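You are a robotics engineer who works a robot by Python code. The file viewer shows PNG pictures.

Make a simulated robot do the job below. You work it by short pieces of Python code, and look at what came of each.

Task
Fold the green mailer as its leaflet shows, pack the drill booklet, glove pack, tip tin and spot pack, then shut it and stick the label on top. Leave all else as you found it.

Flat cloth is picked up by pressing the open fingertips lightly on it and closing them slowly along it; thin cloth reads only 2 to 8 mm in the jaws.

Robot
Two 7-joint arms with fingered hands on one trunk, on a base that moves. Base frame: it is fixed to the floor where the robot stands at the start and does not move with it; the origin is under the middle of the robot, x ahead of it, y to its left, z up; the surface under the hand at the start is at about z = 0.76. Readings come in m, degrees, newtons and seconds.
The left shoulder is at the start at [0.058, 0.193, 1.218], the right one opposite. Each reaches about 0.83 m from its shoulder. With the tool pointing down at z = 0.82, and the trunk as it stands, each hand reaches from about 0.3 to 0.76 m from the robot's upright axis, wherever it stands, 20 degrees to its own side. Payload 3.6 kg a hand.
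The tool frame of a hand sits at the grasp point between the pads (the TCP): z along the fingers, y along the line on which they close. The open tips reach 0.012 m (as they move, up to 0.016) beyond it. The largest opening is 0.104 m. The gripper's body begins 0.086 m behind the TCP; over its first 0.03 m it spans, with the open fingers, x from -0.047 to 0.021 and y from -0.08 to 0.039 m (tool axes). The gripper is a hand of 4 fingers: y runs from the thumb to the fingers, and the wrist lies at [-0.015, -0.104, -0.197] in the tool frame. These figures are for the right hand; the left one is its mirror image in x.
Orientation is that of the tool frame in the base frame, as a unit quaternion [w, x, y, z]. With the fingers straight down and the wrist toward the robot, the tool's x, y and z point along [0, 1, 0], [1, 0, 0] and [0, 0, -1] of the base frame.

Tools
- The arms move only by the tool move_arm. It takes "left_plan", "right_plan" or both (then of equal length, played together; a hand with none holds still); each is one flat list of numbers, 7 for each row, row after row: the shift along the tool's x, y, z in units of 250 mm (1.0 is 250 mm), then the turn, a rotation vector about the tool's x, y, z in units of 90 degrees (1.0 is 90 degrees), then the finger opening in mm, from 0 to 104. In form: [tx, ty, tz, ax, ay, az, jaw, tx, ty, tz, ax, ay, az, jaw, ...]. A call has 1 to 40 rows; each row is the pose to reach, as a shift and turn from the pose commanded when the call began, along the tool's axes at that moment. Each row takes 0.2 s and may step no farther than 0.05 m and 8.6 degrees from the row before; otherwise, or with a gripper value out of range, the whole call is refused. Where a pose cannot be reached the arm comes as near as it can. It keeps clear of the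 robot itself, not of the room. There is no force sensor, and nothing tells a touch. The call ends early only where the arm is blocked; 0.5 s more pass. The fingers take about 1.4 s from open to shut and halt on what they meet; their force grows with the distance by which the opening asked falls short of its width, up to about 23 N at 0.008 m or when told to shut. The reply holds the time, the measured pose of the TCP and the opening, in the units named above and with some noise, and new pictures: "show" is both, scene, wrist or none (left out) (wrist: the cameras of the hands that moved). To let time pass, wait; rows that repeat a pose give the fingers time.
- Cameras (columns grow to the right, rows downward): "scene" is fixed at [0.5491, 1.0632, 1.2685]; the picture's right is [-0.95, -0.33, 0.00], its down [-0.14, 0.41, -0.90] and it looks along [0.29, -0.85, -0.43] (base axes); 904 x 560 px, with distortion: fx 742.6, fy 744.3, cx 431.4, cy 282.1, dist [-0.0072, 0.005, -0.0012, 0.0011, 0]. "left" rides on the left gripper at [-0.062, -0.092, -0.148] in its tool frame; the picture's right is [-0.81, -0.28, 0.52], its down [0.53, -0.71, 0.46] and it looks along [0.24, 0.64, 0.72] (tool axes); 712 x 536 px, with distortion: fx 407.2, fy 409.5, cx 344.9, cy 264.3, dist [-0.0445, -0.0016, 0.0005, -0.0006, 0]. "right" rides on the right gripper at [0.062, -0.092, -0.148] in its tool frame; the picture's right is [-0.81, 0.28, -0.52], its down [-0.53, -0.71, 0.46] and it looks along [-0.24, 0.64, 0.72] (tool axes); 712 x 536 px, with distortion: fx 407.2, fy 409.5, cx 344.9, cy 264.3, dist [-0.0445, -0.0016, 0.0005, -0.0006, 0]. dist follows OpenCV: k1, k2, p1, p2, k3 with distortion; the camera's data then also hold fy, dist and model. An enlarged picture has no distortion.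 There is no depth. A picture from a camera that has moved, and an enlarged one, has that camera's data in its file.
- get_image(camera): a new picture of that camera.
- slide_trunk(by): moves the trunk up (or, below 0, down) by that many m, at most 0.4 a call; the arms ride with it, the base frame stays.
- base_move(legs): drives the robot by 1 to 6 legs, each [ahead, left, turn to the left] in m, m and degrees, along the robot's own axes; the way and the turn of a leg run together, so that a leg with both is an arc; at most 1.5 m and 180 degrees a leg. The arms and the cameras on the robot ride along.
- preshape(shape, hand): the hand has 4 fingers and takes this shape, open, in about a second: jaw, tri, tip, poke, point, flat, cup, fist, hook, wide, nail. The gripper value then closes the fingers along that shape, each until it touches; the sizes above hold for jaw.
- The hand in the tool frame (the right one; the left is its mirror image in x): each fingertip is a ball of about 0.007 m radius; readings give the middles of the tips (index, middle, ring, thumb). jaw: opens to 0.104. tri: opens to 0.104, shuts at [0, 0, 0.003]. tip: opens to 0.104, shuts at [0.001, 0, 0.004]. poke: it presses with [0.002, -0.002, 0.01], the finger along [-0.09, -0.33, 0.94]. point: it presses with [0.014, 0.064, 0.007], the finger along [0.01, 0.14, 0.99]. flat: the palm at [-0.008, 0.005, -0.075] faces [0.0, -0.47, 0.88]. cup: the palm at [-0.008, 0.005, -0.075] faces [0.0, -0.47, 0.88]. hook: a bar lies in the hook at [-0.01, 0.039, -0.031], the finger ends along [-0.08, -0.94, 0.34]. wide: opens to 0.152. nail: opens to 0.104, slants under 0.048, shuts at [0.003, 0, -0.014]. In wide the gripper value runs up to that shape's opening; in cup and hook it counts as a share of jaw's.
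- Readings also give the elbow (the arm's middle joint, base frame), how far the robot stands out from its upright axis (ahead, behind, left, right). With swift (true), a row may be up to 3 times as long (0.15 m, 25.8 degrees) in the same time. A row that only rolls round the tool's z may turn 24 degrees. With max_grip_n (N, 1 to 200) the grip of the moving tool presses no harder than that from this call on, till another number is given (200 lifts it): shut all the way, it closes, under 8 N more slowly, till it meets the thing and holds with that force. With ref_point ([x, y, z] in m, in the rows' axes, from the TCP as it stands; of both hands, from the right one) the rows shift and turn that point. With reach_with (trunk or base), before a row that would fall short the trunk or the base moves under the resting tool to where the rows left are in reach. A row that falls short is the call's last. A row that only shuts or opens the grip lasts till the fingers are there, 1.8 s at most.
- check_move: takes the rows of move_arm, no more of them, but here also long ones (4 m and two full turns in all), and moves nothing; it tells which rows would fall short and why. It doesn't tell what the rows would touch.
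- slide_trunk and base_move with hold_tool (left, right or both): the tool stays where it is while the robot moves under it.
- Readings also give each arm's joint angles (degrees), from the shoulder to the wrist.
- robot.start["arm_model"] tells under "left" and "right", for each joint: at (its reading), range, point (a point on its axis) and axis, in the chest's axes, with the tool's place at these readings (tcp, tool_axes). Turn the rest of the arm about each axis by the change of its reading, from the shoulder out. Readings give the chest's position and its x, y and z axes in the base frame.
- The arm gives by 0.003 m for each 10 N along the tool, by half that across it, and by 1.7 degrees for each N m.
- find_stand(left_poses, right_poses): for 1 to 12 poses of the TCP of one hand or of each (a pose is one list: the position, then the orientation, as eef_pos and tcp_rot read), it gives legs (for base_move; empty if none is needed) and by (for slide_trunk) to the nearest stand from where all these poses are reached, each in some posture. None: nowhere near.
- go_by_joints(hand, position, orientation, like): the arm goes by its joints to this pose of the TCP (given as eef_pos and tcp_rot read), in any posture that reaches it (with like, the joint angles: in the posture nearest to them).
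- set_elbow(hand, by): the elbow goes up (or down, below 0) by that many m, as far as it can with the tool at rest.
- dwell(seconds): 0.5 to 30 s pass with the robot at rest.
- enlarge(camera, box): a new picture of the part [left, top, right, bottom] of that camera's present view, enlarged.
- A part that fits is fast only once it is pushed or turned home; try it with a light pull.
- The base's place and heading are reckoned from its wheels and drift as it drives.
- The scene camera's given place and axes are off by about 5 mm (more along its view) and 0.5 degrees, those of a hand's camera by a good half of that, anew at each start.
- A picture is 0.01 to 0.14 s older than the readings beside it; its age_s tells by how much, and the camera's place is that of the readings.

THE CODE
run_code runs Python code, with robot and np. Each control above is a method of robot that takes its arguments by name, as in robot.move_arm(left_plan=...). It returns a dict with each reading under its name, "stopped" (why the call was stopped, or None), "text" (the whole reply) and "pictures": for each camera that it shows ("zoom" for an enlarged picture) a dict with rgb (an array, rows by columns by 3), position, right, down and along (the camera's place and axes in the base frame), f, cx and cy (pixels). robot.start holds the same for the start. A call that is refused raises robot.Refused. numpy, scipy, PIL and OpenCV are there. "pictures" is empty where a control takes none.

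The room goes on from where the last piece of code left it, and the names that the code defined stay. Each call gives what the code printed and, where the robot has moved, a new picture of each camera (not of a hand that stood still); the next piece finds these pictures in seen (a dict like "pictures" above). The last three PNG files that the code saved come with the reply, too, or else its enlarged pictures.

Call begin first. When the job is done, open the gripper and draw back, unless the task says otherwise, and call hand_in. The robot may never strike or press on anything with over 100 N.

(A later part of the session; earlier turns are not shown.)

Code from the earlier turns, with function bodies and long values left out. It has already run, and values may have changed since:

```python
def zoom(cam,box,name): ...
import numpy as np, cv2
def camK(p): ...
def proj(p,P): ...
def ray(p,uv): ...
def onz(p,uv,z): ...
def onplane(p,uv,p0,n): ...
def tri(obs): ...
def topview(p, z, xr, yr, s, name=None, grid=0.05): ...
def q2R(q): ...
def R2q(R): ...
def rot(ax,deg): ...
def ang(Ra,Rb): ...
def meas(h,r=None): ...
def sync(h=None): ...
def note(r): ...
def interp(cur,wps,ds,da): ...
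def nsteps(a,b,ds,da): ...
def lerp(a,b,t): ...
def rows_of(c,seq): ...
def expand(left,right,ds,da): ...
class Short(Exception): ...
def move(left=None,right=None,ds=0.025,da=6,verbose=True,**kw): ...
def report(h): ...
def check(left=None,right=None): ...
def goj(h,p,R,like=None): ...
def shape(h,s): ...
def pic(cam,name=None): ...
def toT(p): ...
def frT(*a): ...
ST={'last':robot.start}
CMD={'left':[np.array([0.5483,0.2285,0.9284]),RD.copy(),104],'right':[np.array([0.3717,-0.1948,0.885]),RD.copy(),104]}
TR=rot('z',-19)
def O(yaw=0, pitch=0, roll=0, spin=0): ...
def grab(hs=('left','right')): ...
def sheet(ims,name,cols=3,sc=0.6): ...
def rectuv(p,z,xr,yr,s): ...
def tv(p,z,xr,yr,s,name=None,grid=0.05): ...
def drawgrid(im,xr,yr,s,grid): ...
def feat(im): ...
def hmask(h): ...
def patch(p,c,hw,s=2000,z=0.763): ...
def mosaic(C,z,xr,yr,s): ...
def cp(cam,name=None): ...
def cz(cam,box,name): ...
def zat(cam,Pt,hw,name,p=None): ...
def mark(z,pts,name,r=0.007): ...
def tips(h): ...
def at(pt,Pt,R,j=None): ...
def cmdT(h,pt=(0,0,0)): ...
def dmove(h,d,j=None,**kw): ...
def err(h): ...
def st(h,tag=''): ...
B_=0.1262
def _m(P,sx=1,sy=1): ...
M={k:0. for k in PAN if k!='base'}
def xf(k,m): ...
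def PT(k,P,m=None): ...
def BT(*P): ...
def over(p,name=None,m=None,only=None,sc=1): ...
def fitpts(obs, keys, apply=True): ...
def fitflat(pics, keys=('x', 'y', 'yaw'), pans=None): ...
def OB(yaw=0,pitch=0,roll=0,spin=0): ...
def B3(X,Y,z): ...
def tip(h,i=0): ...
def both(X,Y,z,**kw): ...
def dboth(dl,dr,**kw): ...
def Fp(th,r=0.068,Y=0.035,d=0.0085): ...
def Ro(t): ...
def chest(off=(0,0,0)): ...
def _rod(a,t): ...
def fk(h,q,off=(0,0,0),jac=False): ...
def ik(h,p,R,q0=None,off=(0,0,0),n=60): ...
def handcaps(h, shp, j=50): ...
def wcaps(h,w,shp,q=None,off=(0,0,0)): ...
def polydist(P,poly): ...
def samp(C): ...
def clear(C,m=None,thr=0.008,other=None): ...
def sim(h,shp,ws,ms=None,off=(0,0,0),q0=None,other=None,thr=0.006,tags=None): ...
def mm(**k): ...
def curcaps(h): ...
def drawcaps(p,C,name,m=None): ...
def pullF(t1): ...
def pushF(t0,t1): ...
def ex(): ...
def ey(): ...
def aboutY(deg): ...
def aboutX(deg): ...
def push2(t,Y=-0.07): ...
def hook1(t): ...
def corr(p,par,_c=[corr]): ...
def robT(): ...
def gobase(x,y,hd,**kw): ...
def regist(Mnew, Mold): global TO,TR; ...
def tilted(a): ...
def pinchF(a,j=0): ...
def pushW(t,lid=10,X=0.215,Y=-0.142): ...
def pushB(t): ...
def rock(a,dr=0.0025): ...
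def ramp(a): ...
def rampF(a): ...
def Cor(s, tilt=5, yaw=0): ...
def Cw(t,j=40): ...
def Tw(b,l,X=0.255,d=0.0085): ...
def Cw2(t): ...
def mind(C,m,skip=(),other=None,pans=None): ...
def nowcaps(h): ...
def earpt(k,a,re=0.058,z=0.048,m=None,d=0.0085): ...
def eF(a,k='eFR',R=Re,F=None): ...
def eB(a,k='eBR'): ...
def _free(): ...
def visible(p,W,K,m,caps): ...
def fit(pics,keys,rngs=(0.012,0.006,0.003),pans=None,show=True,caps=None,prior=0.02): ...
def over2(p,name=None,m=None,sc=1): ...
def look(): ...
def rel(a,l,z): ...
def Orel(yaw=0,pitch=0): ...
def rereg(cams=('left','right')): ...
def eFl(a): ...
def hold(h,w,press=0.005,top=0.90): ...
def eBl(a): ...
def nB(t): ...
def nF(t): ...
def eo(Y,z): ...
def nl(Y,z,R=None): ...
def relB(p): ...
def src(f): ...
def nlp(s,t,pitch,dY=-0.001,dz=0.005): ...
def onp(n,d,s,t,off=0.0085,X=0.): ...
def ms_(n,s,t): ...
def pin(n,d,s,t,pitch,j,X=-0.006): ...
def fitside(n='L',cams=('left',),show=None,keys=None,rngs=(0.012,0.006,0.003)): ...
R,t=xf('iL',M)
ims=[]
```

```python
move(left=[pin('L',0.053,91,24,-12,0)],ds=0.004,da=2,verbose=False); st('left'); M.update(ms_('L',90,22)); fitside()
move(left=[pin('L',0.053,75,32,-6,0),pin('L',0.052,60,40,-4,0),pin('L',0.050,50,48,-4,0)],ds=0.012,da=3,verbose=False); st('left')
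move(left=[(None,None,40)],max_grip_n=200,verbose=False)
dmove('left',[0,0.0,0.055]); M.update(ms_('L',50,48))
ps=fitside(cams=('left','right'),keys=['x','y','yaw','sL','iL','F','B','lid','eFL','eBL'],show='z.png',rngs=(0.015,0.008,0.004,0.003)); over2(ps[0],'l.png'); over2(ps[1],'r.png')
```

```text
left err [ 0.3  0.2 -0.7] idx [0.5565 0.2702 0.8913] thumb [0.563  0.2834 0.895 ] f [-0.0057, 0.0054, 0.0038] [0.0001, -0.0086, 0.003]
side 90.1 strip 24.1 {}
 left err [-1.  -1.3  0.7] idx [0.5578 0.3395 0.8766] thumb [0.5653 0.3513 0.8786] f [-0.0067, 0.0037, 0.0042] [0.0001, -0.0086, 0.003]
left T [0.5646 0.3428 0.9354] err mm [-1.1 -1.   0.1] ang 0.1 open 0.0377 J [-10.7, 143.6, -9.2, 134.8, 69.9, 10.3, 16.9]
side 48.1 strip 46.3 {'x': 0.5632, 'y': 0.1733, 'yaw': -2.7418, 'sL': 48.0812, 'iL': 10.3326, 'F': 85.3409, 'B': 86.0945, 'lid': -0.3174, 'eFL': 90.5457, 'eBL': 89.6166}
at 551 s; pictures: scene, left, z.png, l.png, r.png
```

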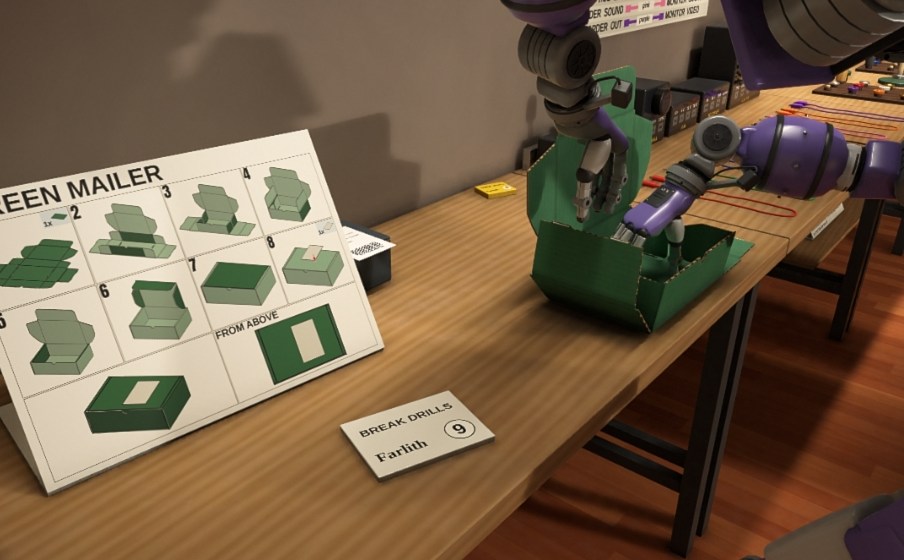

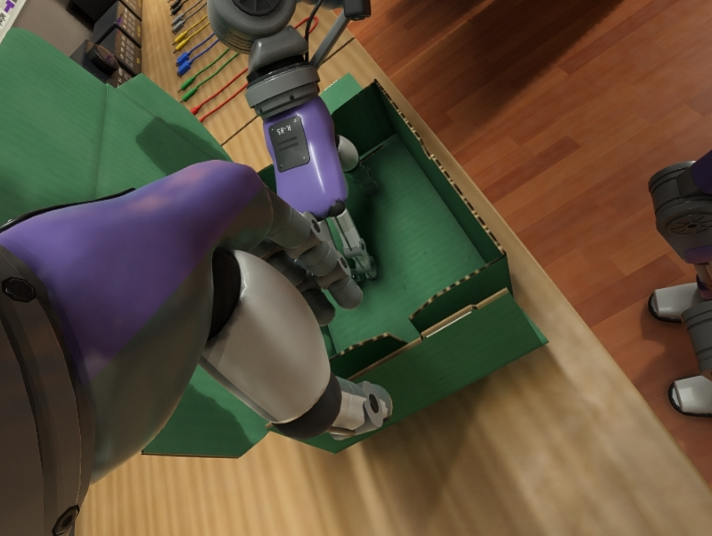

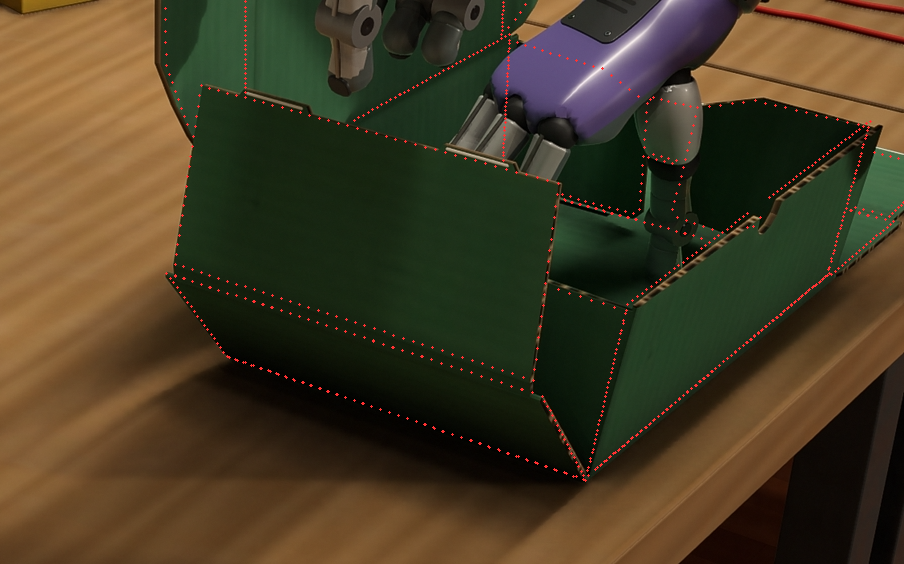

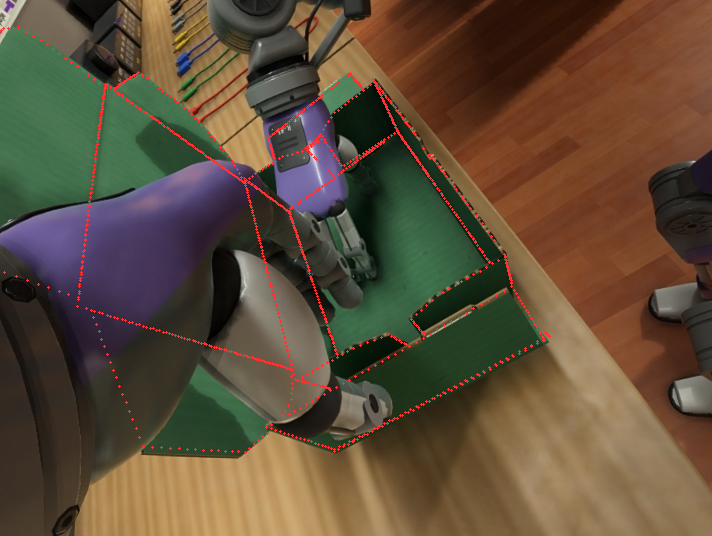

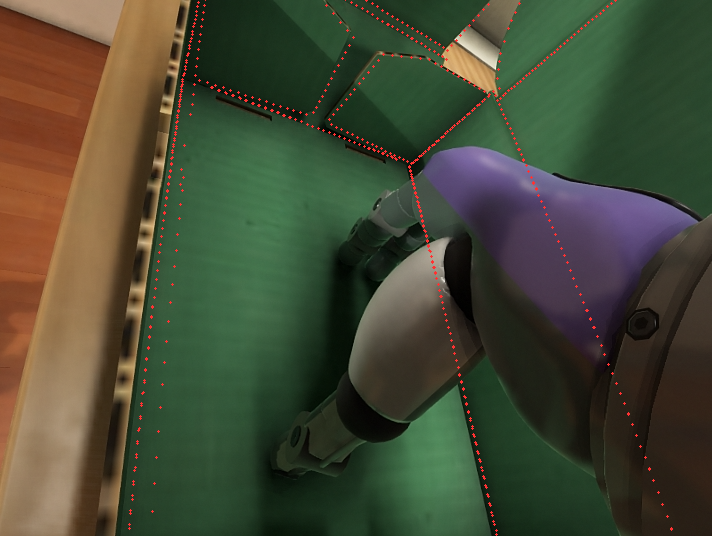

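```python
def two(n,Fp_,Tp,X=-0.005):
    # (|Y|,z) of the fingertips' and the thumb tip's middles
    sg=1 if n=='L' else -1
    Fp_=np.array(Fp_,float);Tp=np.array(Tp,float); d=Fp_-Tp; c=(Fp_+Tp)/2
    pitch=np.degrees(np.arctan2(d[1],-d[0])); j=np.linalg.norm(d)*1000-14.5
    return at((0,0,0.003),B3(X,sg*c[0],c[1]),OB(-90*sg,pitch),float(np.clip(j,0,104)))
def yz(P): r=relB(P); return np.array([abs(r[1]),P[2]])
def rollw(n,s,t,df,dt,pmax=42,dist=0.06):
    sg=1 if n=='L' else -1
    f=yz(onp(n,df,s,t)); th=yz(PT('s'+n,(0,sg*(B_+dt),-0.0087),mm(**ms_(n,s,t))))
    d=f-th; p=np.degrees(np.arctan2(d[1],-d[0]))
    if p>pmax: th=f+dist*np.array([np.cos(np.radians(pmax)),-np.sin(np.radians(pmax))])
    return two(n,f,th)
def ms_(n,s,t):
    a=min(t*0.75,90) if t<120 else 90
    return {'s'+n:s,'t'+n:a,'i'+n:t-a}
holdR2=(frT(B3(-0.005,-0.058,0.7745)),OB(50),70)
sim('right','jaw',[holdR2],thr=0.015)
oth=wcaps('right',holdR2,'jaw')
RP=[(48,40,0.035,0.06),(48,46,0.035,0.06),(60,58,0.035,0.062),(72,68,0.037,0.064),(83,74,0.04,0.064),(89,85,0.044,0.062),(89.5,100,0.046,0.058),(89.5,120,0.046,0.054),(89.5,140,0.045,0.049),(89.5,160,0.043,0.044),(89.5,178,0.042,0.040)]
ws=[rollw('L',*p) for p in RP]
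sim('left','jaw',ws,[ms_('L',p[0],p[1]) for p in RP],other=oth,thr=0.010,tags=[(p[:2],round(w[2]),round(ang(w[1],OB(-90)))) for p,w in zip(RP,ws)]);
```

```text
0 ok [ 51  21 -46  94  54 -66 -35] {'base:f0': 0, 'base:f2': 0, 'base:th': 0, 'base:f1': 0, 'table:f0': 3, 'table:f2': 3, 'table:th': 2, 'table:f1': 3}
((48, 40), 46, 42) ok [-58 114   3 100  51  66   1] {'iL:f0': 0, 'iL:f2': 0, 'iL:f1': 0}
((48, 46), 46, 42) ok [-58 117   1 101  54  68   0] {'iL:f0': 0, 'iL:f2': 0, 'iL:f1': 0}
((60, 58), 46, 42) ok [-56 120   2 105  59  65  -3] {'iL:f0': 0, 'iL:f2': 0, 'iL:f1': 0}
((72, 68), 46, 42) ok [-58 125   4 107  65  64  -6] {'iL:f0': 0, 'iL:f2': 0, 'iL:f1': 0}
((83, 74), 46, 42) ok [-60 130   5 107  71  65  -9] {'sL:th': -1, 'tL:th': 5, 'iL:f0': 0, 'iL:f2': 0, 'iL:f1': 0}
((89, 85), 50, 30) ok [-52 131   6 115  78  46 -12] {'eFL:th': 5, 'eBL:th': 10, 'sL:th': -1, 'tL:th': 7, 'iL:f0': 0, 'iL:f2': 0, 'iL:f1': 0}
((89.5, 100), 50, 20) ok [-50 131  10 118  85  33 -15] {'eFL:th': 4, 'eBL:th': 9, 'sL:th': -1, 'tL:th': 7, 'iL:f0': 0, 'iL:f2': 0, 'iL:f1': 0}
((89.5, 120), 44, 9) ok [-48 132  14 120 105  18 -31] {'eFL:th': 4, 'eBL:th': 9, 'sL:th': -1, 'tL:th': 6, 'iL:f0': 0, 'iL:f2': 0, 'iL:f1': 0}
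((89.5, 140), 35, 1) ok [-46 141  13 121 131  15 -49] {'eFL:th': 4, 'eBL:th': 8, 'sL:th': -1, 'tL:th': 4, 'iL:f0': -1, 'iL:f2': -1, 'iL:th': 9, 'iL:f1': -1}
((89.5, 160), 22, 9) IK 8mm [-46 146  12 120 153  13 -63] {'eFL:th': 4, 'eBL:th': 8, 'sL:th': -1, 'tL:th': 3, 'iL:f0': -2, 'iL:f2': -2, 'iL:th': 8, 'iL:f1': -2}
((89.5, 178), 9, 17) IK 35mm [-45 146  10 119 155   9 -61] {'eFL:f0': 2, 'eFL:th': 3, 'eFL:f1': 9, 'eBL:f2': 3, 'eBL:th': 8, 'eBL:f1': 3, 'sL:f0': 5, 'sL:f2': 5, 'sL:th': -1, 'sL:f1': 5, 'tL:th': 0, 'iL:f0': -2, 'iL:f2': -2, 'iL:th': 6, 'iL:f1': -2}
at 551 s; pictures: none, as the robot has not moved
```

```python
RP=[(48,40,0.035,0.06),(60,58,0.035,0.062),(72,68,0.037,0.064),(83,74,0.04,0.064),(89,85,0.044,0.062),(89.5,100,0.046,0.058),(89.5,120,0.046,0.053),(89.5,140,0.044,0.047),(89.5,160,0.041,0.041),(89.5,178,0.040,0.038)]
ws=[rollw('L',*p) for p in RP]
for q0 in ([30,35,-15,130,25,-85,25],[50,30,-50,90,60,-60,-40]):
    sim('left','jaw',ws,[ms_('L',p[0],p[1]) for p in RP],q0=np.array(q0,float),other=oth,thr=-0.001,tags=[(p[:2],round(w[2]),round(ang(w[1],OB(-90)))) for p,w in zip(RP,ws)]);
pre=(ws[0][0]+TR@np.array([0,0.03,0.]),ws[0][1],ws[0][2])
check(left=[(pre[0]+[0,0,0.06],pre[1],46),pre]+ws); print(ST['last']['chest position'],ST['last']['chest axes'])
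```

```text
((48, 40), 46, 42) ok [  -7   42   16  100  128  -67 -100] {}
((60, 58), 46, 42) ok [ -5  41  12 105 125 -62 -95] {}
((72, 68), 46, 42) ok [ -2  40   8 107 121 -58 -92] {}
((83, 74), 46, 42) ok [  2  39   4 107 118 -55 -90] {}
((89, 85), 50, 30) ok [  6  50  -7 115 105 -43 -72] {}
((89.5, 100), 50, 20) ok [ 13  56 -16 118  91 -39 -55] {}
((89.5, 120), 45, 10) ok [ 22  57 -25 120  75 -46 -37] {}
((89.5, 140), 34, 2) ok [ 27  55 -28 121  66 -54 -29] {'iL:f0': -1, 'iL:f2': -1, 'iL:f1': -1}
((89.5, 160), 21, 1) ok [ 28  55 -30 120  63 -57 -27] {'iL:f0': -2, 'iL:f2': -2, 'iL:f1': -2}
((89.5, 178), 8, 7) ok [ 32  53 -33 120  59 -64 -23] {'iL:f0': -2, 'iL:f2': -2, 'iL:f1': -2}
((48, 40), 46, 42) ok [  -9   46   12  100  134  -63 -104] {}
((60, 58), 46, 42) ok [ -6  46   9 105 130 -58 -99] {}
((72, 68), 46, 42) ok [ -2  45   5 107 127 -54 -95] {}
((83, 74), 46, 42) ok [  2  43   0 107 123 -51 -93] {}
((89, 85), 50, 30) ok [  8  56 -13 115 111 -37 -75] {}
((89.5, 100), 50, 20) ok [ 18  63 -26 118  96 -32 -56] {}
((89.5, 120), 45, 10) ok [ 28  62 -34 120  76 -40 -34] {}
((89.5, 140), 34, 2) ok [ 32  60 -36 121  67 -48 -26] {'iL:f0': -1, 'iL:f2': -1, 'iL:f1': -1}
((89.5, 160), 21, 1) ok [ 34  59 -38 120  64 -52 -24] {'iL:f0': -2, 'iL:f2': -2, 'iL:f1': -2}
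((89.5, 178), 8, 7) ok [ 37  57 -40 120  60 -60 -20] {'iL:f0': -2, 'iL:f2': -2, 'iL:f1': -2}
every row is in reach
left fingertips at the last pose, as now bent (base frame): [[0.618, 0.073, 0.794], [0.633, 0.066, 0.794], [0.648, 0.059, 0.797], [0.644, 0.121, 0.802]]
[0.2934, 0.2195, 1.223] [[0.6015, -0.6895, -0.4034], [0.7536, 0.6573, 0.0002], [0.2651, -0.3041, 0.915]]
at 551 s; pictures: scene
```

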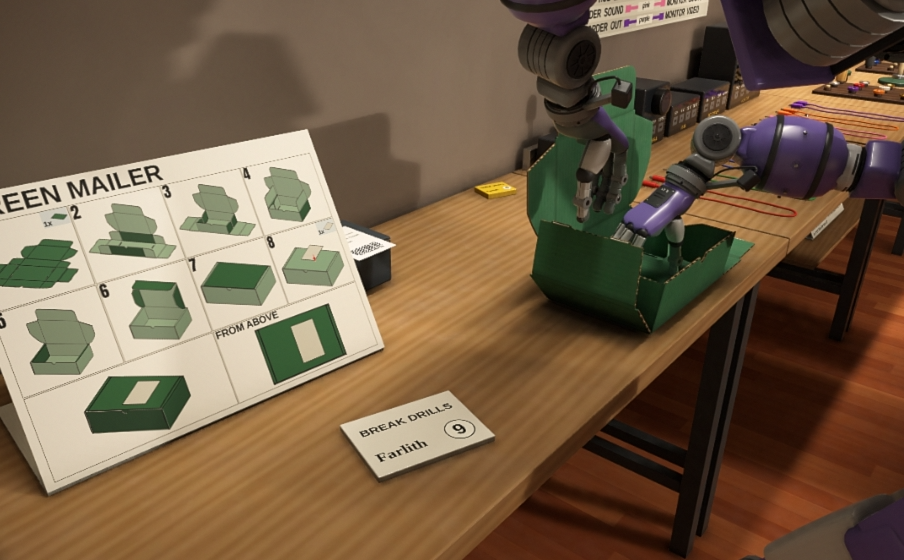

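```python
move(left=[(frT(B3(-0.005,0.23,0.945)),OB(-90,-8),46)])
print(ST['last']['left_elbow'])
r=note(robot.set_elbow(hand='left',by=-0.2)); print(r['stopped'],r['left_elbow'],r['left_joint angles']); sync('left')
# right hand hold
dmove('right',[0,0,0.018],verbose=False); sync('right')
move(right=[(holdR2[0]+[0,0,0.012],holdR2[1],70)],ds=0.012); sync('right')
move(right=[(holdR2[0]-[0,0,0.0065],holdR2[1],70)],ds=0.005); print(toT(tips('right'))[:,2])
```

```text
left T [0.5701 0.4029 0.9435] err mm [ 0.9 -0.4 -1.5] ang 0.2 open 0.0437 J [-4.2, 146.2, -22.0, 134.7, 50.5, 16.1, 30.7]
[0.6832, 0.3453, 1.4272]
None [0.6977, 0.4856, 1.327] [13.4, 113.9, -18.0, 134.7, -70.8, 27.4, 143.4]
right T [0.5548 0.1133 0.7865] err mm [-0.7 -2.3  0. ] ang 0.5 open 0.072 J [51.1, 21.5, -45.8, 95.0, 54.2, -67.6, -34.4]
right T [0.5589 0.1162 0.7748] err mm [3.5 0.6 6.8] ang 0.6 open 0.0696 J [50.6, 20.5, -46.1, 92.7, 53.7, -65.8, -35.3]
[0.7714 0.7718 0.7754 0.7718]
at 558 s; pictures: scene, right, left
```

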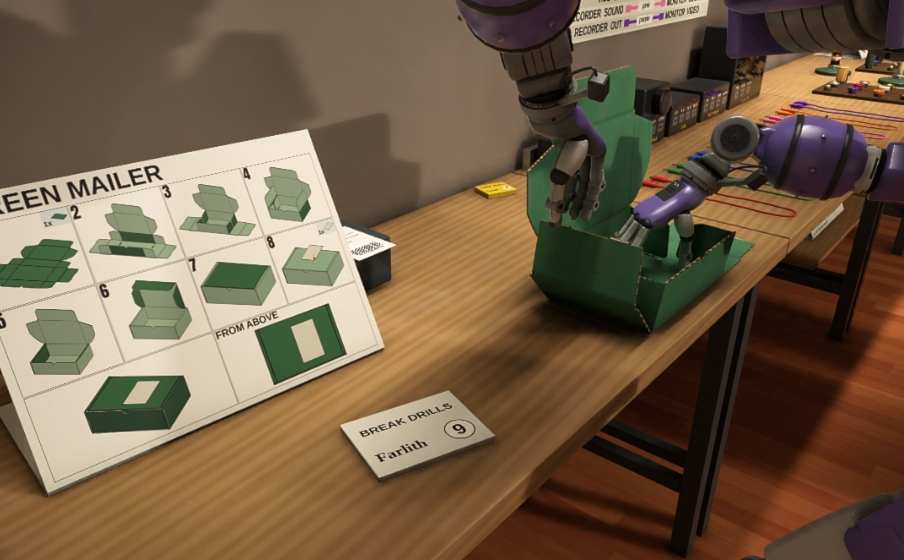

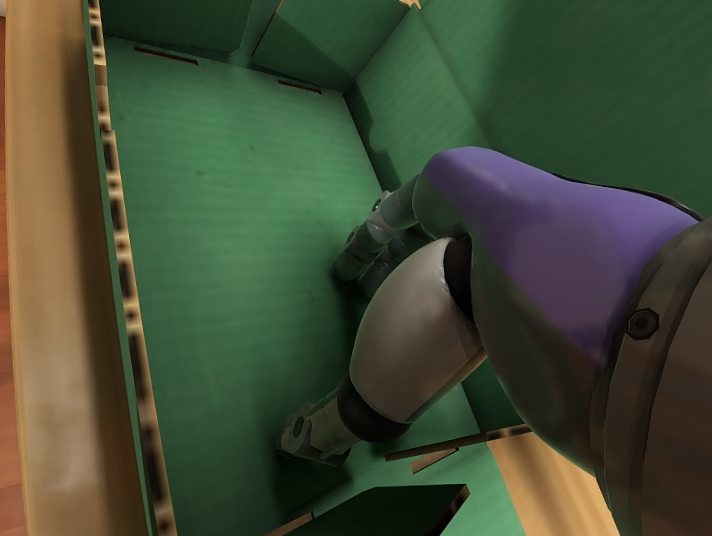

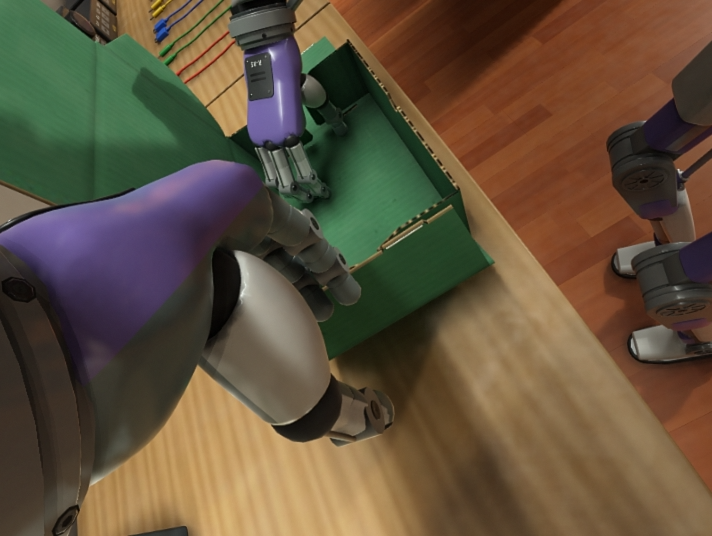

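```python
move(left=[(frT(B3(-0.005,0.28,0.95)),OB(-90,5),46)])
q=ik('left',CMD['left'][0],CMD['left'][1],np.array([20,60,-25,125,85,-45,-40.]))[0]; print(q)
qa=np.array(ST['last']['left_joint angles'])
for t in np.linspace(0,1,9):
    qq=qa+(q-qa)*t; p,R,_=fk('left',qq); print(np.round(relB(toT(p)),3),clear(wcaps('left',(p,R,46),'jaw',qq),M,0.04,nowcaps('right')))
```

```text
left T [0.5707 0.4524 0.9483] err mm [-0.9 -0.8 -1.7] ang 0.5 open 0.0442 J [52.0, 112.9, -61.7, 129.0, -37.5, 31.6, 96.2]
[ 60.0914 111.6036 -66.9804 128.5952 137.8424 -34.5685 -79.3211]
[-0.006  0.279  0.185] {}
[0.031 0.249 0.21 ] {}
[0.072 0.245 0.225] {'wL:f0': 34, 'wL:f1': 35}
[0.104 0.262 0.227] {}
[0.117 0.287 0.214] {}
[0.106 0.309 0.195] {}
[0.076 0.317 0.178] {}
[0.035 0.307 0.174] {}
[-0.005  0.28   0.188] {}
at 559 s; pictures: scene, left
```

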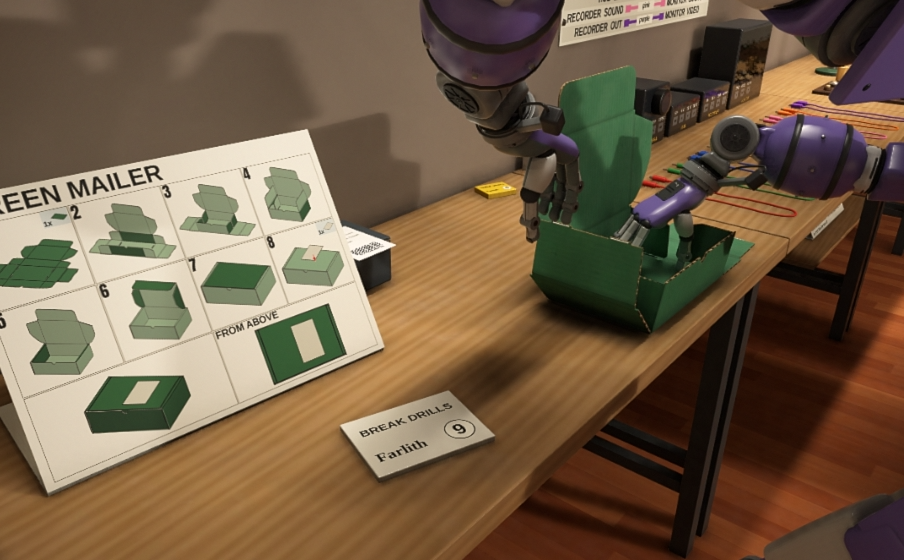

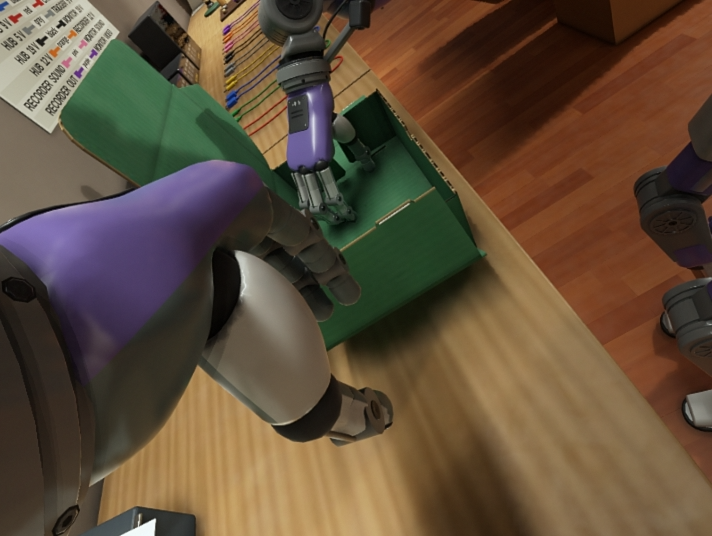

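```python
def jpath(h,p,R,q0,shp=None,thr=0.03,go=False):
    q,e=ik(h,p,R,np.array(q0,float)); qa=np.array(ST['last'][h+'_joint angles']); oh='left' if h=='right' else 'right'; oc=samp(nowcaps(oh)); out=[]
    for t in np.linspace(0,1,13):
        qq=qa+(q-qa)*t; pp,RR,_=fk(h,qq); out.append(mind(wcaps(h,(pp,RR,CMD[h][2]),shp or ST['last'][h+'_shape'],qq),M,other=oc))
    b=min(out); print('q',np.round(q),'e %.4f'%e,'min clear %.3f %s'%b)
    if go and b[0]>thr and e<0.002: goj(h,p,R,like=q); return True
    return False
ok=jpath('left',frT(B3(-0.03,0.31,0.92)),OB(-90,25),[0,42,5,112,115,-60,-85],go=True)
```

```text
q [-29.  45.  47. 116. 122. -73. -83.] e 0.0001 min clear -0.003 wL:f0
at 559 s; pictures: none, as the robot has not moved
```

```python
move(left=[(frT(B3(-0.02,0.29,0.92)),OB(-90,25),46)])
r=note(robot.set_elbow(hand='left',by=-0.25)); print(r['stopped'],r['left_elbow'],r['left_joint angles']); sync('left')
ws=[rollw('L',*p) for p in RP]
sim('left','jaw',ws,[ms_('L',p[0],p[1]) for p in RP],other=nowcaps('right'),thr=-0.003,tags=[(p[:2],round(w[2]),round(ang(w[1],OB(-90)))) for p,w in zip(RP,ws)]);
jpath('left',CMD['left'][0],CMD['left'][1],[0,42,5,112,115,-60,-85])
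```

```text
left T [0.5568 0.4648 0.9193] err mm [-0.3  0.9 -0.7] ang 0.4 open 0.0442 J [73.3, 108.6, -95.5, 117.6, -6.0, 43.1, 53.3]
None [0.5169, 0.5599, 1.0085] [167.5, 144.2, -135.5, 117.7, -70.0, 85.0, 107.2]
((48, 40), 46, 42) IK 83mm [ 169  145 -146  106  -59   70   86] {}
((60, 58), 46, 42) IK 105mm [ 169  145 -146  112  -61   65   91] {}
((72, 68), 46, 42) IK 130mm [ 169  145 -146  117  -64   61   94] {}
((83, 74), 46, 42) IK 156mm [ 169  145 -146  119  -67   58   96] {}
((89, 85), 50, 30) ok [ 61  77 -84 114   0  18  48] {}
((89.5, 100), 50, 20) ok [  86   75 -108  117  -21    8   74] {}
((89.5, 120), 45, 10) ok [ 119   63 -145  120  -31   -2   95] {}
((89.5, 140), 34, 2) ok [ 117   61 -140  120   46  -11   20] {}
((89.5, 160), 21, 1) ok [ 111   63 -132  120   56  -18    9] {}
((89.5, 178), 8, 7) ok [ 107   62 -126  120   59  -27    7] {}
q [-27.  47.  43. 117. 120. -70. -80.] e 0.0000 min clear 0.021 wL:f0
at 563 s; pictures: scene, left
```

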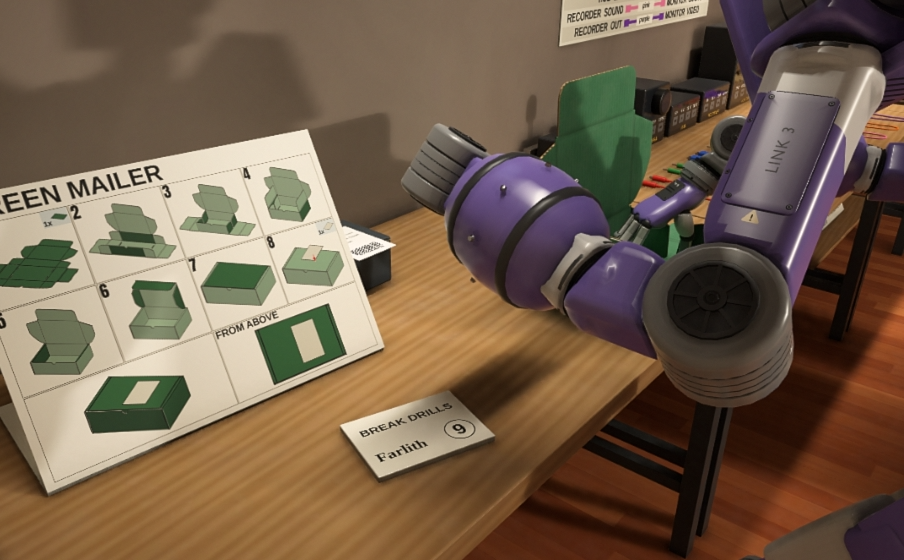

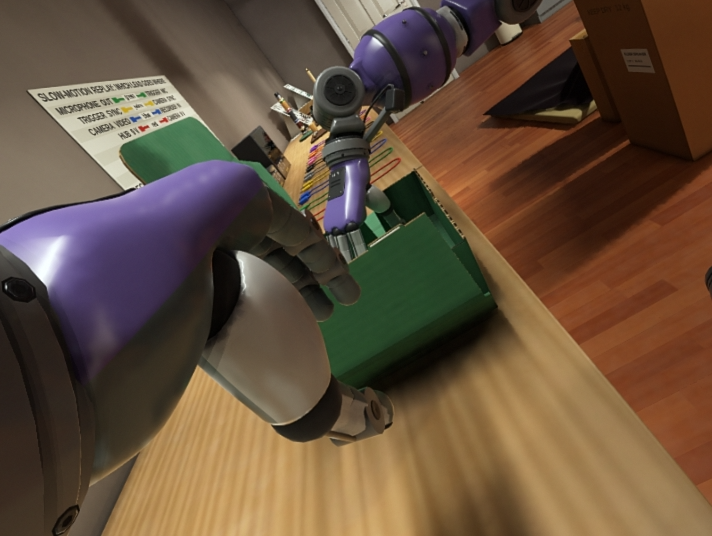

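```python
r=note(robot.set_elbow(hand='left',by=0.12)); sync('left'); print(r['left_joint angles'])
move(left=[(frT(B3(-0.08,0.37,0.95)),OB(-80,20),46)])
for X,Y,z,yw,pt in [(-0.08,0.37,0.95,-80,20),(-0.10,0.38,0.95,-50,10),(-0.10,0.42,0.97,-40,10),(-0.06,0.34,0.93,-70,20)]:
    jpath('left',frT(B3(X,Y,z)),OB(yw,pt),[10,42,0,112,90,-70,-50])
```

```text
[139.3, 124.2, -133.9, 117.9, -48.9, 59.4, 91.6]
left T [0.5019 0.5461 0.9519] err mm [ 0.9 -0.6  1.9] ang 0.3 open 0.0442 J [118.4, 140.4, -115.0, 124.0, -45.3, 62.5, 88.5]
q [-34.  29.  65. 124. 117. -85. -75.] e 0.0001 min clear 0.029 wL:f0
q [-40.  12.  71. 141.  99. -71. -51.] e 0.0000 min clear 0.007 tuck:th
q [-40.  10.  79. 139. 101. -72. -46.] e 0.0001 min clear 0.038 tuck:th
q [-32.  26.  59. 129. 109. -73. -67.] e 0.0000 min clear -0.001 wL:f0
at 566 s; pictures: scene, left
```

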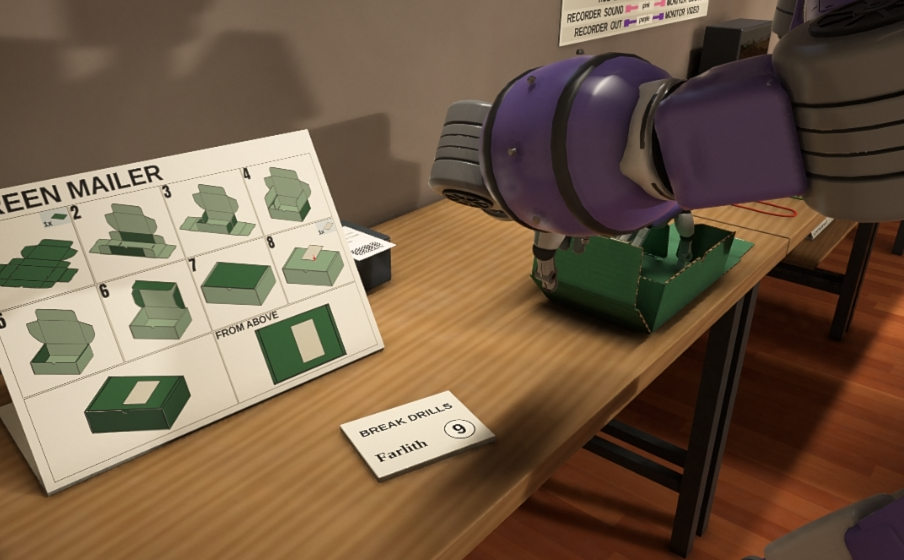

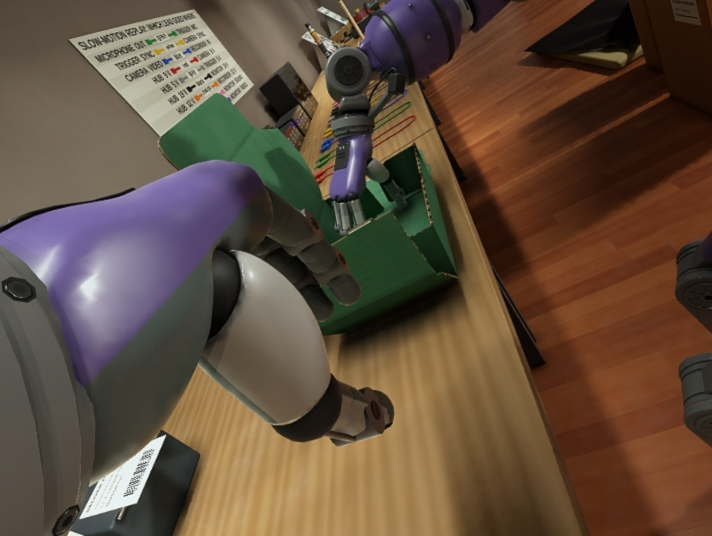

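```python
tgt=frT(0.46,0.70,1.0); Rt=O(-60,15)
check(left=[(tgt,Rt,46)])
move(left=[(tgt,Rt,46)])
ok=jpath('left',tgt,Rt,[10,42,0,112,90,-70,-50],thr=0.06,go=True)
```

```text
every row is in reach
left fingertips at the last pose, as now bent (base frame): [[0.671, 0.478, 1.004], [0.688, 0.481, 1.004], [0.704, 0.484, 1.008], [0.667, 0.538, 0.989]]
left T [0.461  0.6998 1.0005] err mm [ 1.  -0.2  0.5] ang 0.0 open 0.0442 J [69.8, 146.7, -111.4, 110.2, 5.5, 61.5, 45.5]
q [-43.  20.  89. 110. 123. -93. -75.] e 0.0001 min clear 0.035 leaf3:f2
at 568 s; pictures: scene, left
```

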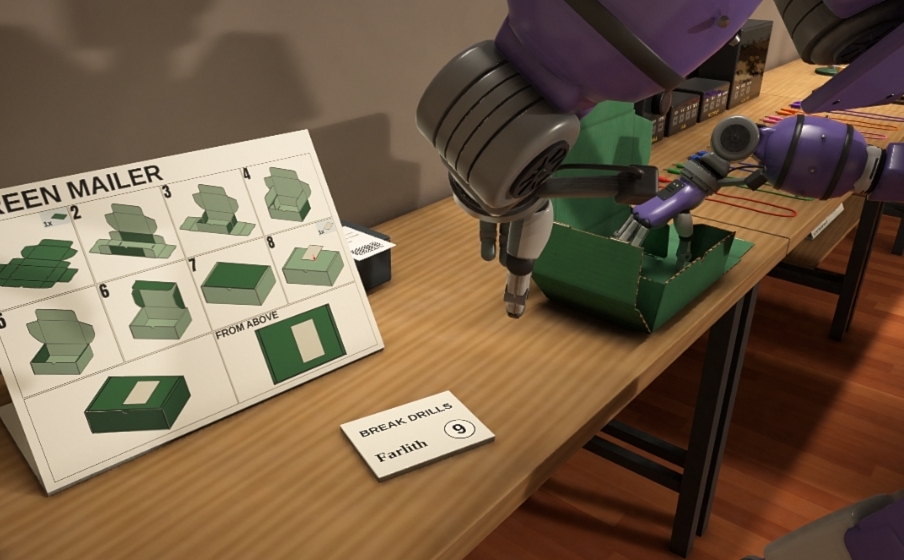

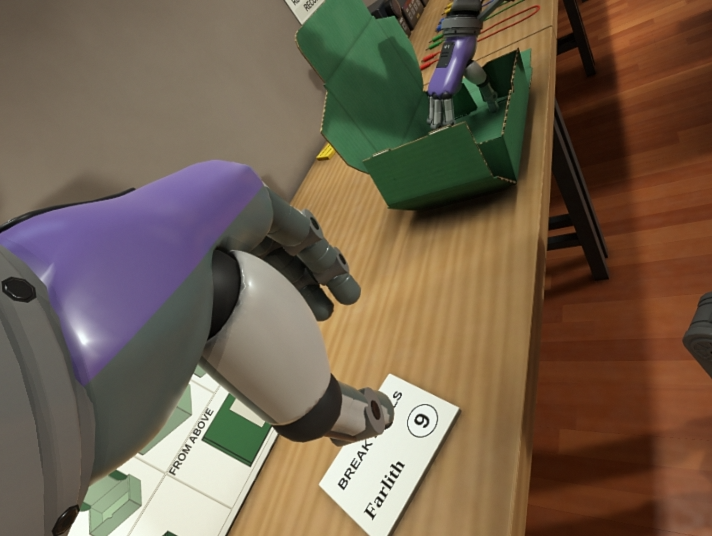

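```python
def jscore(h,p,R,q0):
    q,e=ik(h,p,R,np.array(q0,float)); qa=np.array(ST['last'][h+'_joint angles']); p0=meas(h)[0]; out=[];dev=0;lo=9
    for t in np.linspace(0,1,9):
        qq=qa+(q-qa)*t; pp,RR,_=fk(h,qq); out.append(mind(wcaps(h,(pp,RR,CMD[h][2]),'jaw',qq),M)); d=p-p0; s=np.clip((pp-p0)@d/(d@d+1e-9),0,1); dev=max(dev,np.linalg.norm(pp-p0-s*d)); lo=min(lo,pp[2])
    return min(out),dev,lo,q,e
res=[]
for P_ in [(0.46,0.70,1.0),(0.45,0.75,1.05),(0.55,0.62,1.05)]:
  for yw in (-30,0,30):
    for pt in (20,50):
        b,dev,lo,q,e=jscore('left',frT(P_),O(yw,pt),[20,60,-10,112,40,-60,10]); res.append((P_,yw,pt,q)); print(P_,yw,pt,'clear %.3f %s dev %.2f lo %.2f'%(b[0],b[1],dev,lo),np.round(q),round(e,3))
```

```text
(0.46, 0.7, 1.0) -30 20 clear 0.030 wL:thb dev 0.47 lo 0.93 [-44.   4.  89. 122. 120. -70. -61.] 0.0
(0.46, 0.7, 1.0) -30 50 clear 0.058 leaf3:th dev 0.48 lo 0.92 [-34.  -2.  84. 108. 143. -74. -86.] 0.0
(0.46, 0.7, 1.0) 0 20 clear -0.008 tuck:f1 dev 0.49 lo 0.95 [-47. -10.  86. 140.  98. -47. -31.] 0.0
(0.46, 0.7, 1.0) 0 50 clear 0.005 iL:th dev 0.44 lo 0.93 [-58. -14.  59. 129.  -2.  33.  57.] 0.0
(0.46, 0.7, 1.0) 30 20 clear -0.008 tuck:f2 dev 0.50 lo 0.94 [-43. -16.  83. 143.  58. -47.  14.] 0.076
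(0.46, 0.7, 1.0) 30 50 clear -0.008 iL:th dev 0.48 lo 0.83 [-61. -19.  41. 143. -93. -25. 139.] 0.031
(0.45, 0.75, 1.05) -30 20 clear 0.024 leaf3:f2 dev 0.47 lo 0.95 [-43.  10. 101. 112. 123. -82. -58.] 0.0
(0.45, 0.75, 1.05) -30 50 clear 0.010 leaf3:f2 dev 0.48 lo 0.95 [-32.   5.  96. 100. 143. -83. -76.] 0.0
(0.45, 0.75, 1.05) 0 20 clear 0.027 tuck:f0 dev 0.50 lo 0.98 [-43.  -3. 101. 130. 105. -61. -30.] 0.0
(0.45, 0.75, 1.05) 0 50 clear 0.010 iL:th dev 0.43 lo 0.94 [-56. -13.  74. 123. -11.  38.  79.] 0.0
(0.45, 0.75, 1.05) 30 20 clear 0.011 tuck:f0 dev 0.53 lo 0.99 [-26.  -5. 108. 143.  68. -73.   7.] 0.031
(0.45, 0.75, 1.05) 30 50 clear 0.029 iL:th dev 0.48 lo 0.92 [-50. -22.  70. 143.  -9.  -2.  69.] 0.017
(0.55, 0.62, 1.05) -30 20 clear 0.026 tuck:f0 dev 0.37 lo 0.99 [-35.  18.  91. 137. 103. -68. -28.] 0.0
(0.55, 0.62, 1.05) -30 50 clear 0.019 tuck:f0 dev 0.38 lo 0.98 [-34.   3.  79. 129. 134. -51. -70.] 0.0
(0.55, 0.62, 1.05) 0 20 clear 0.015 tuck:f0 dev 0.39 lo 0.98 [-27.  12.  91. 143.  74. -71.   5.] 0.059
(0.55, 0.62, 1.05) 0 50 clear -0.003 iL:th dev 0.38 lo 0.93 [-54.  -5.  59. 143.   2.   5.  54.] 0.048
(0.55, 0.62, 1.05) 30 20 clear 0.021 wL:th dev 0.36 lo 0.96 [-35.  26.  85. 143.  47. -88.  52.] 0.122
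(0.55, 0.62, 1.05) 30 50 clear -0.008 iL:f2 dev 0.43 lo 0.83 [-46.  -6.  32. 143. -72. -38. 100.] 0.126
at 568 s; pictures: none, as the robot has not moved
```

```python
try:
    goj('left',frT(0.46,0.70,1.0),O(-60,15),like=[-10,35,45,110,100,-85,-55])
except robot.Refused as e: print('refused',e)
```

```text
left T [0.4589 0.7001 1.0004] err mm [-1.1  0.1  0.4] ang 0.3 open 0.0449 J [-49.3, 20.0, 86.7, 109.9, 127.3, -88.0, -78.7]
at 577 s; pictures: scene, right
```

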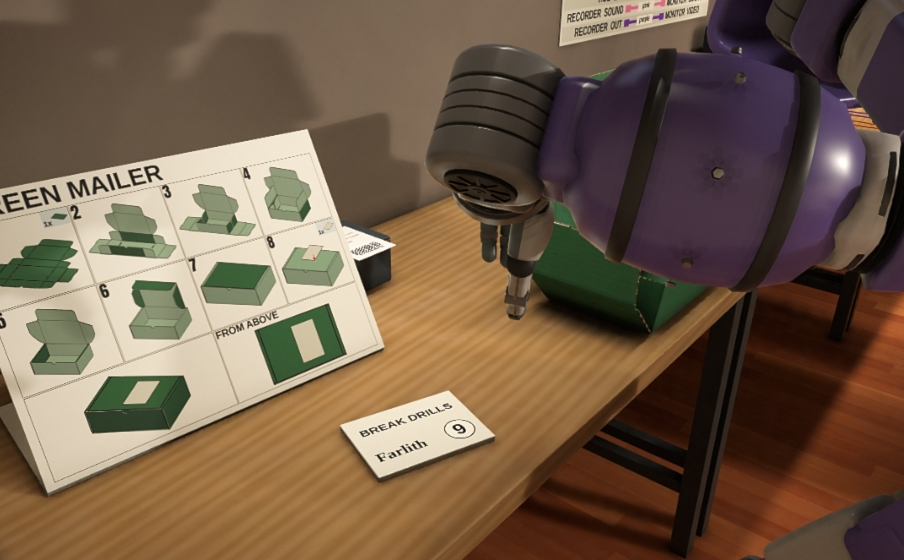

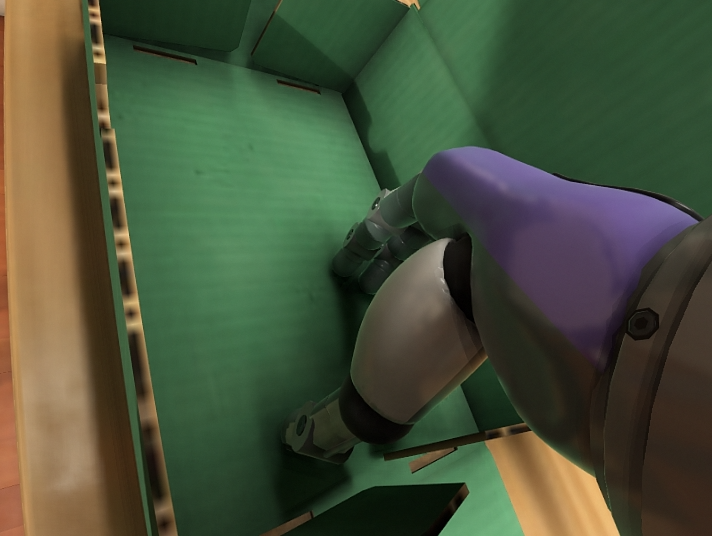

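```python
sync('left'); ws=[rollw('L',*p) for p in RP]
pre=(ws[0][0]+TR@np.array([0,0.035,0.]),ws[0][1],ws[0][2])
mid=(frT(B3(-0.02,0.32,0.90)),OB(-85,30),46)
check(left=[mid,pre]+ws)
move(left=[mid,pre]); sync('left'); report('right')
ps=fitside(cams=('left','right'),keys=['x','y','yaw','sL','iL','F','B'],show='z.png',rngs=(0.008,0.004,0.003)); over2(ps[0],'l.png')
```

```text
every row is in reach
left fingertips at the last pose, as now bent (base frame): [[0.617, 0.07, 0.792], [0.632, 0.064, 0.792], [0.647, 0.056, 0.796], [0.645, 0.124, 0.801]]
left T [0.5683 0.4216 0.841 ] err mm [-0.1 -0.5 -1.7] ang 0.5 open 0.0449 J [-5.9, 34.9, 24.9, 96.6, 122.2, -78.4, -96.7]
right T [0.5586 0.1165 0.7743] err mm [3.2 0.9 6.3] ang 0.6 open 0.069 J [50.9, 20.7, -46.2, 93.0, 53.8, -65.8, -35.3]
side 47.5 strip 51.9 {'x': 0.5624, 'y': 0.1756, 'yaw': -3.6511, 'sL': 47.5094, 'iL': 15.9302, 'F': 85.4332, 'B': 85.7369}
at 580 s; pictures: scene, left, t.png, z.png, l.png
```

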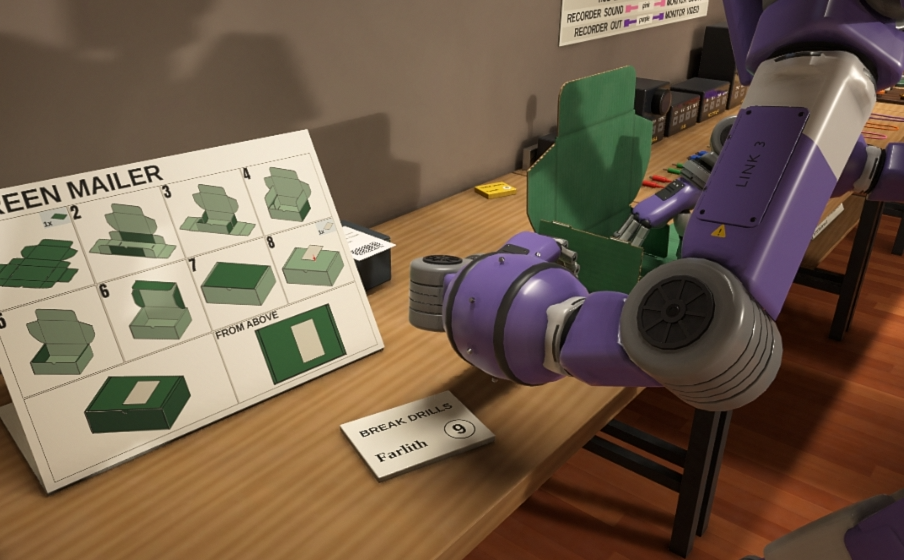

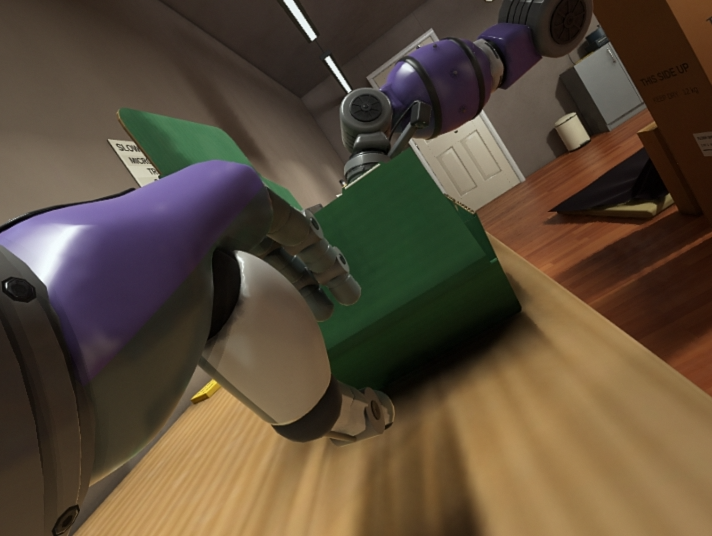

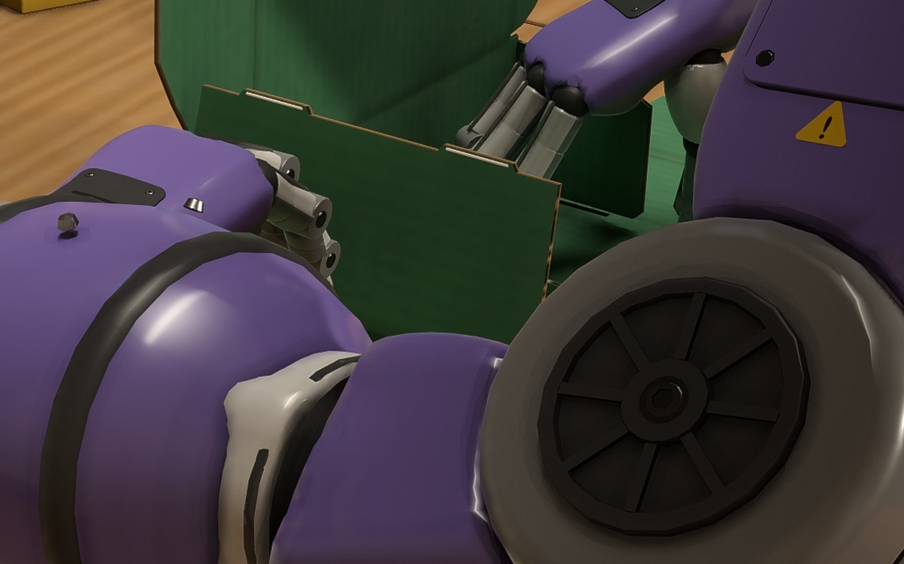

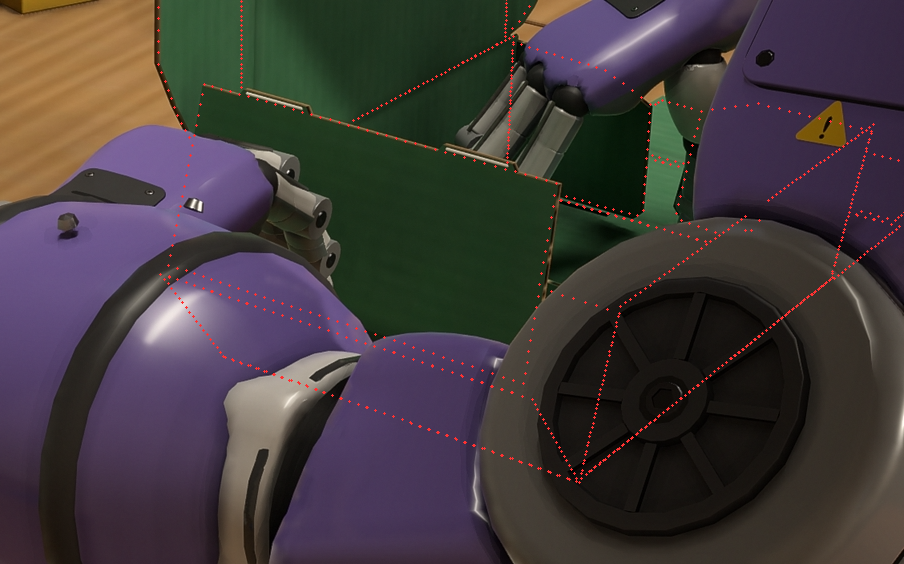

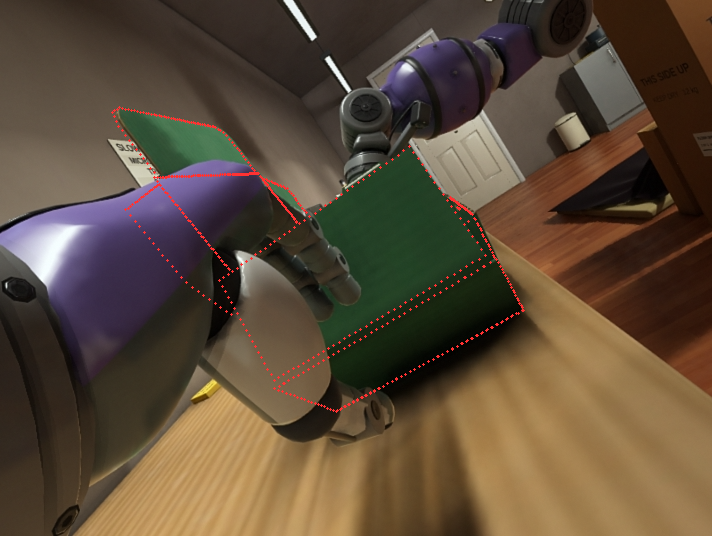

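```python
M.update(x=0.5628,y=0.1743,yaw=-3.2)
ims=[]
for p in RP[:5]:
    move(left=[rollw('L',*p)],ds=0.008,da=3,verbose=False); print(p,np.round(err('left'),1),np.round(err('right'),1))
    M.update(ms_('L',p[0],p[1]))
    if p[0]>70:
        ps=fitside(cams=('left',)); ims+=[over2(ps[0]),over2(cp('right'))]
sheet(ims,'s.png',cols=2,sc=0.7)
```

```text
(48, 40, 0.035, 0.06) [-0.1  1.9  0.1] [2.9 1.5 6.6]
(60, 58, 0.035, 0.062) [ 0.8 -0.2  1. ] [2.6 1.  6.1]
(72, 68, 0.037, 0.064) [0.3 0.1 1.1] [2.7 1.3 6.4]
side 81.1 strip 51.7 {}
(83, 74, 0.04, 0.064) [-0.8 -0.3  1.2] [2.7 1.3 6.6]
side 93.9 strip 53.9 {}
(89, 85, 0.044, 0.062) [ 0.2 -0.   2.3] [2.6 1.3 6.3]
side 93.3 strip 77.6 {}
at 587 s; pictures: scene, left, t.png, s.png
```

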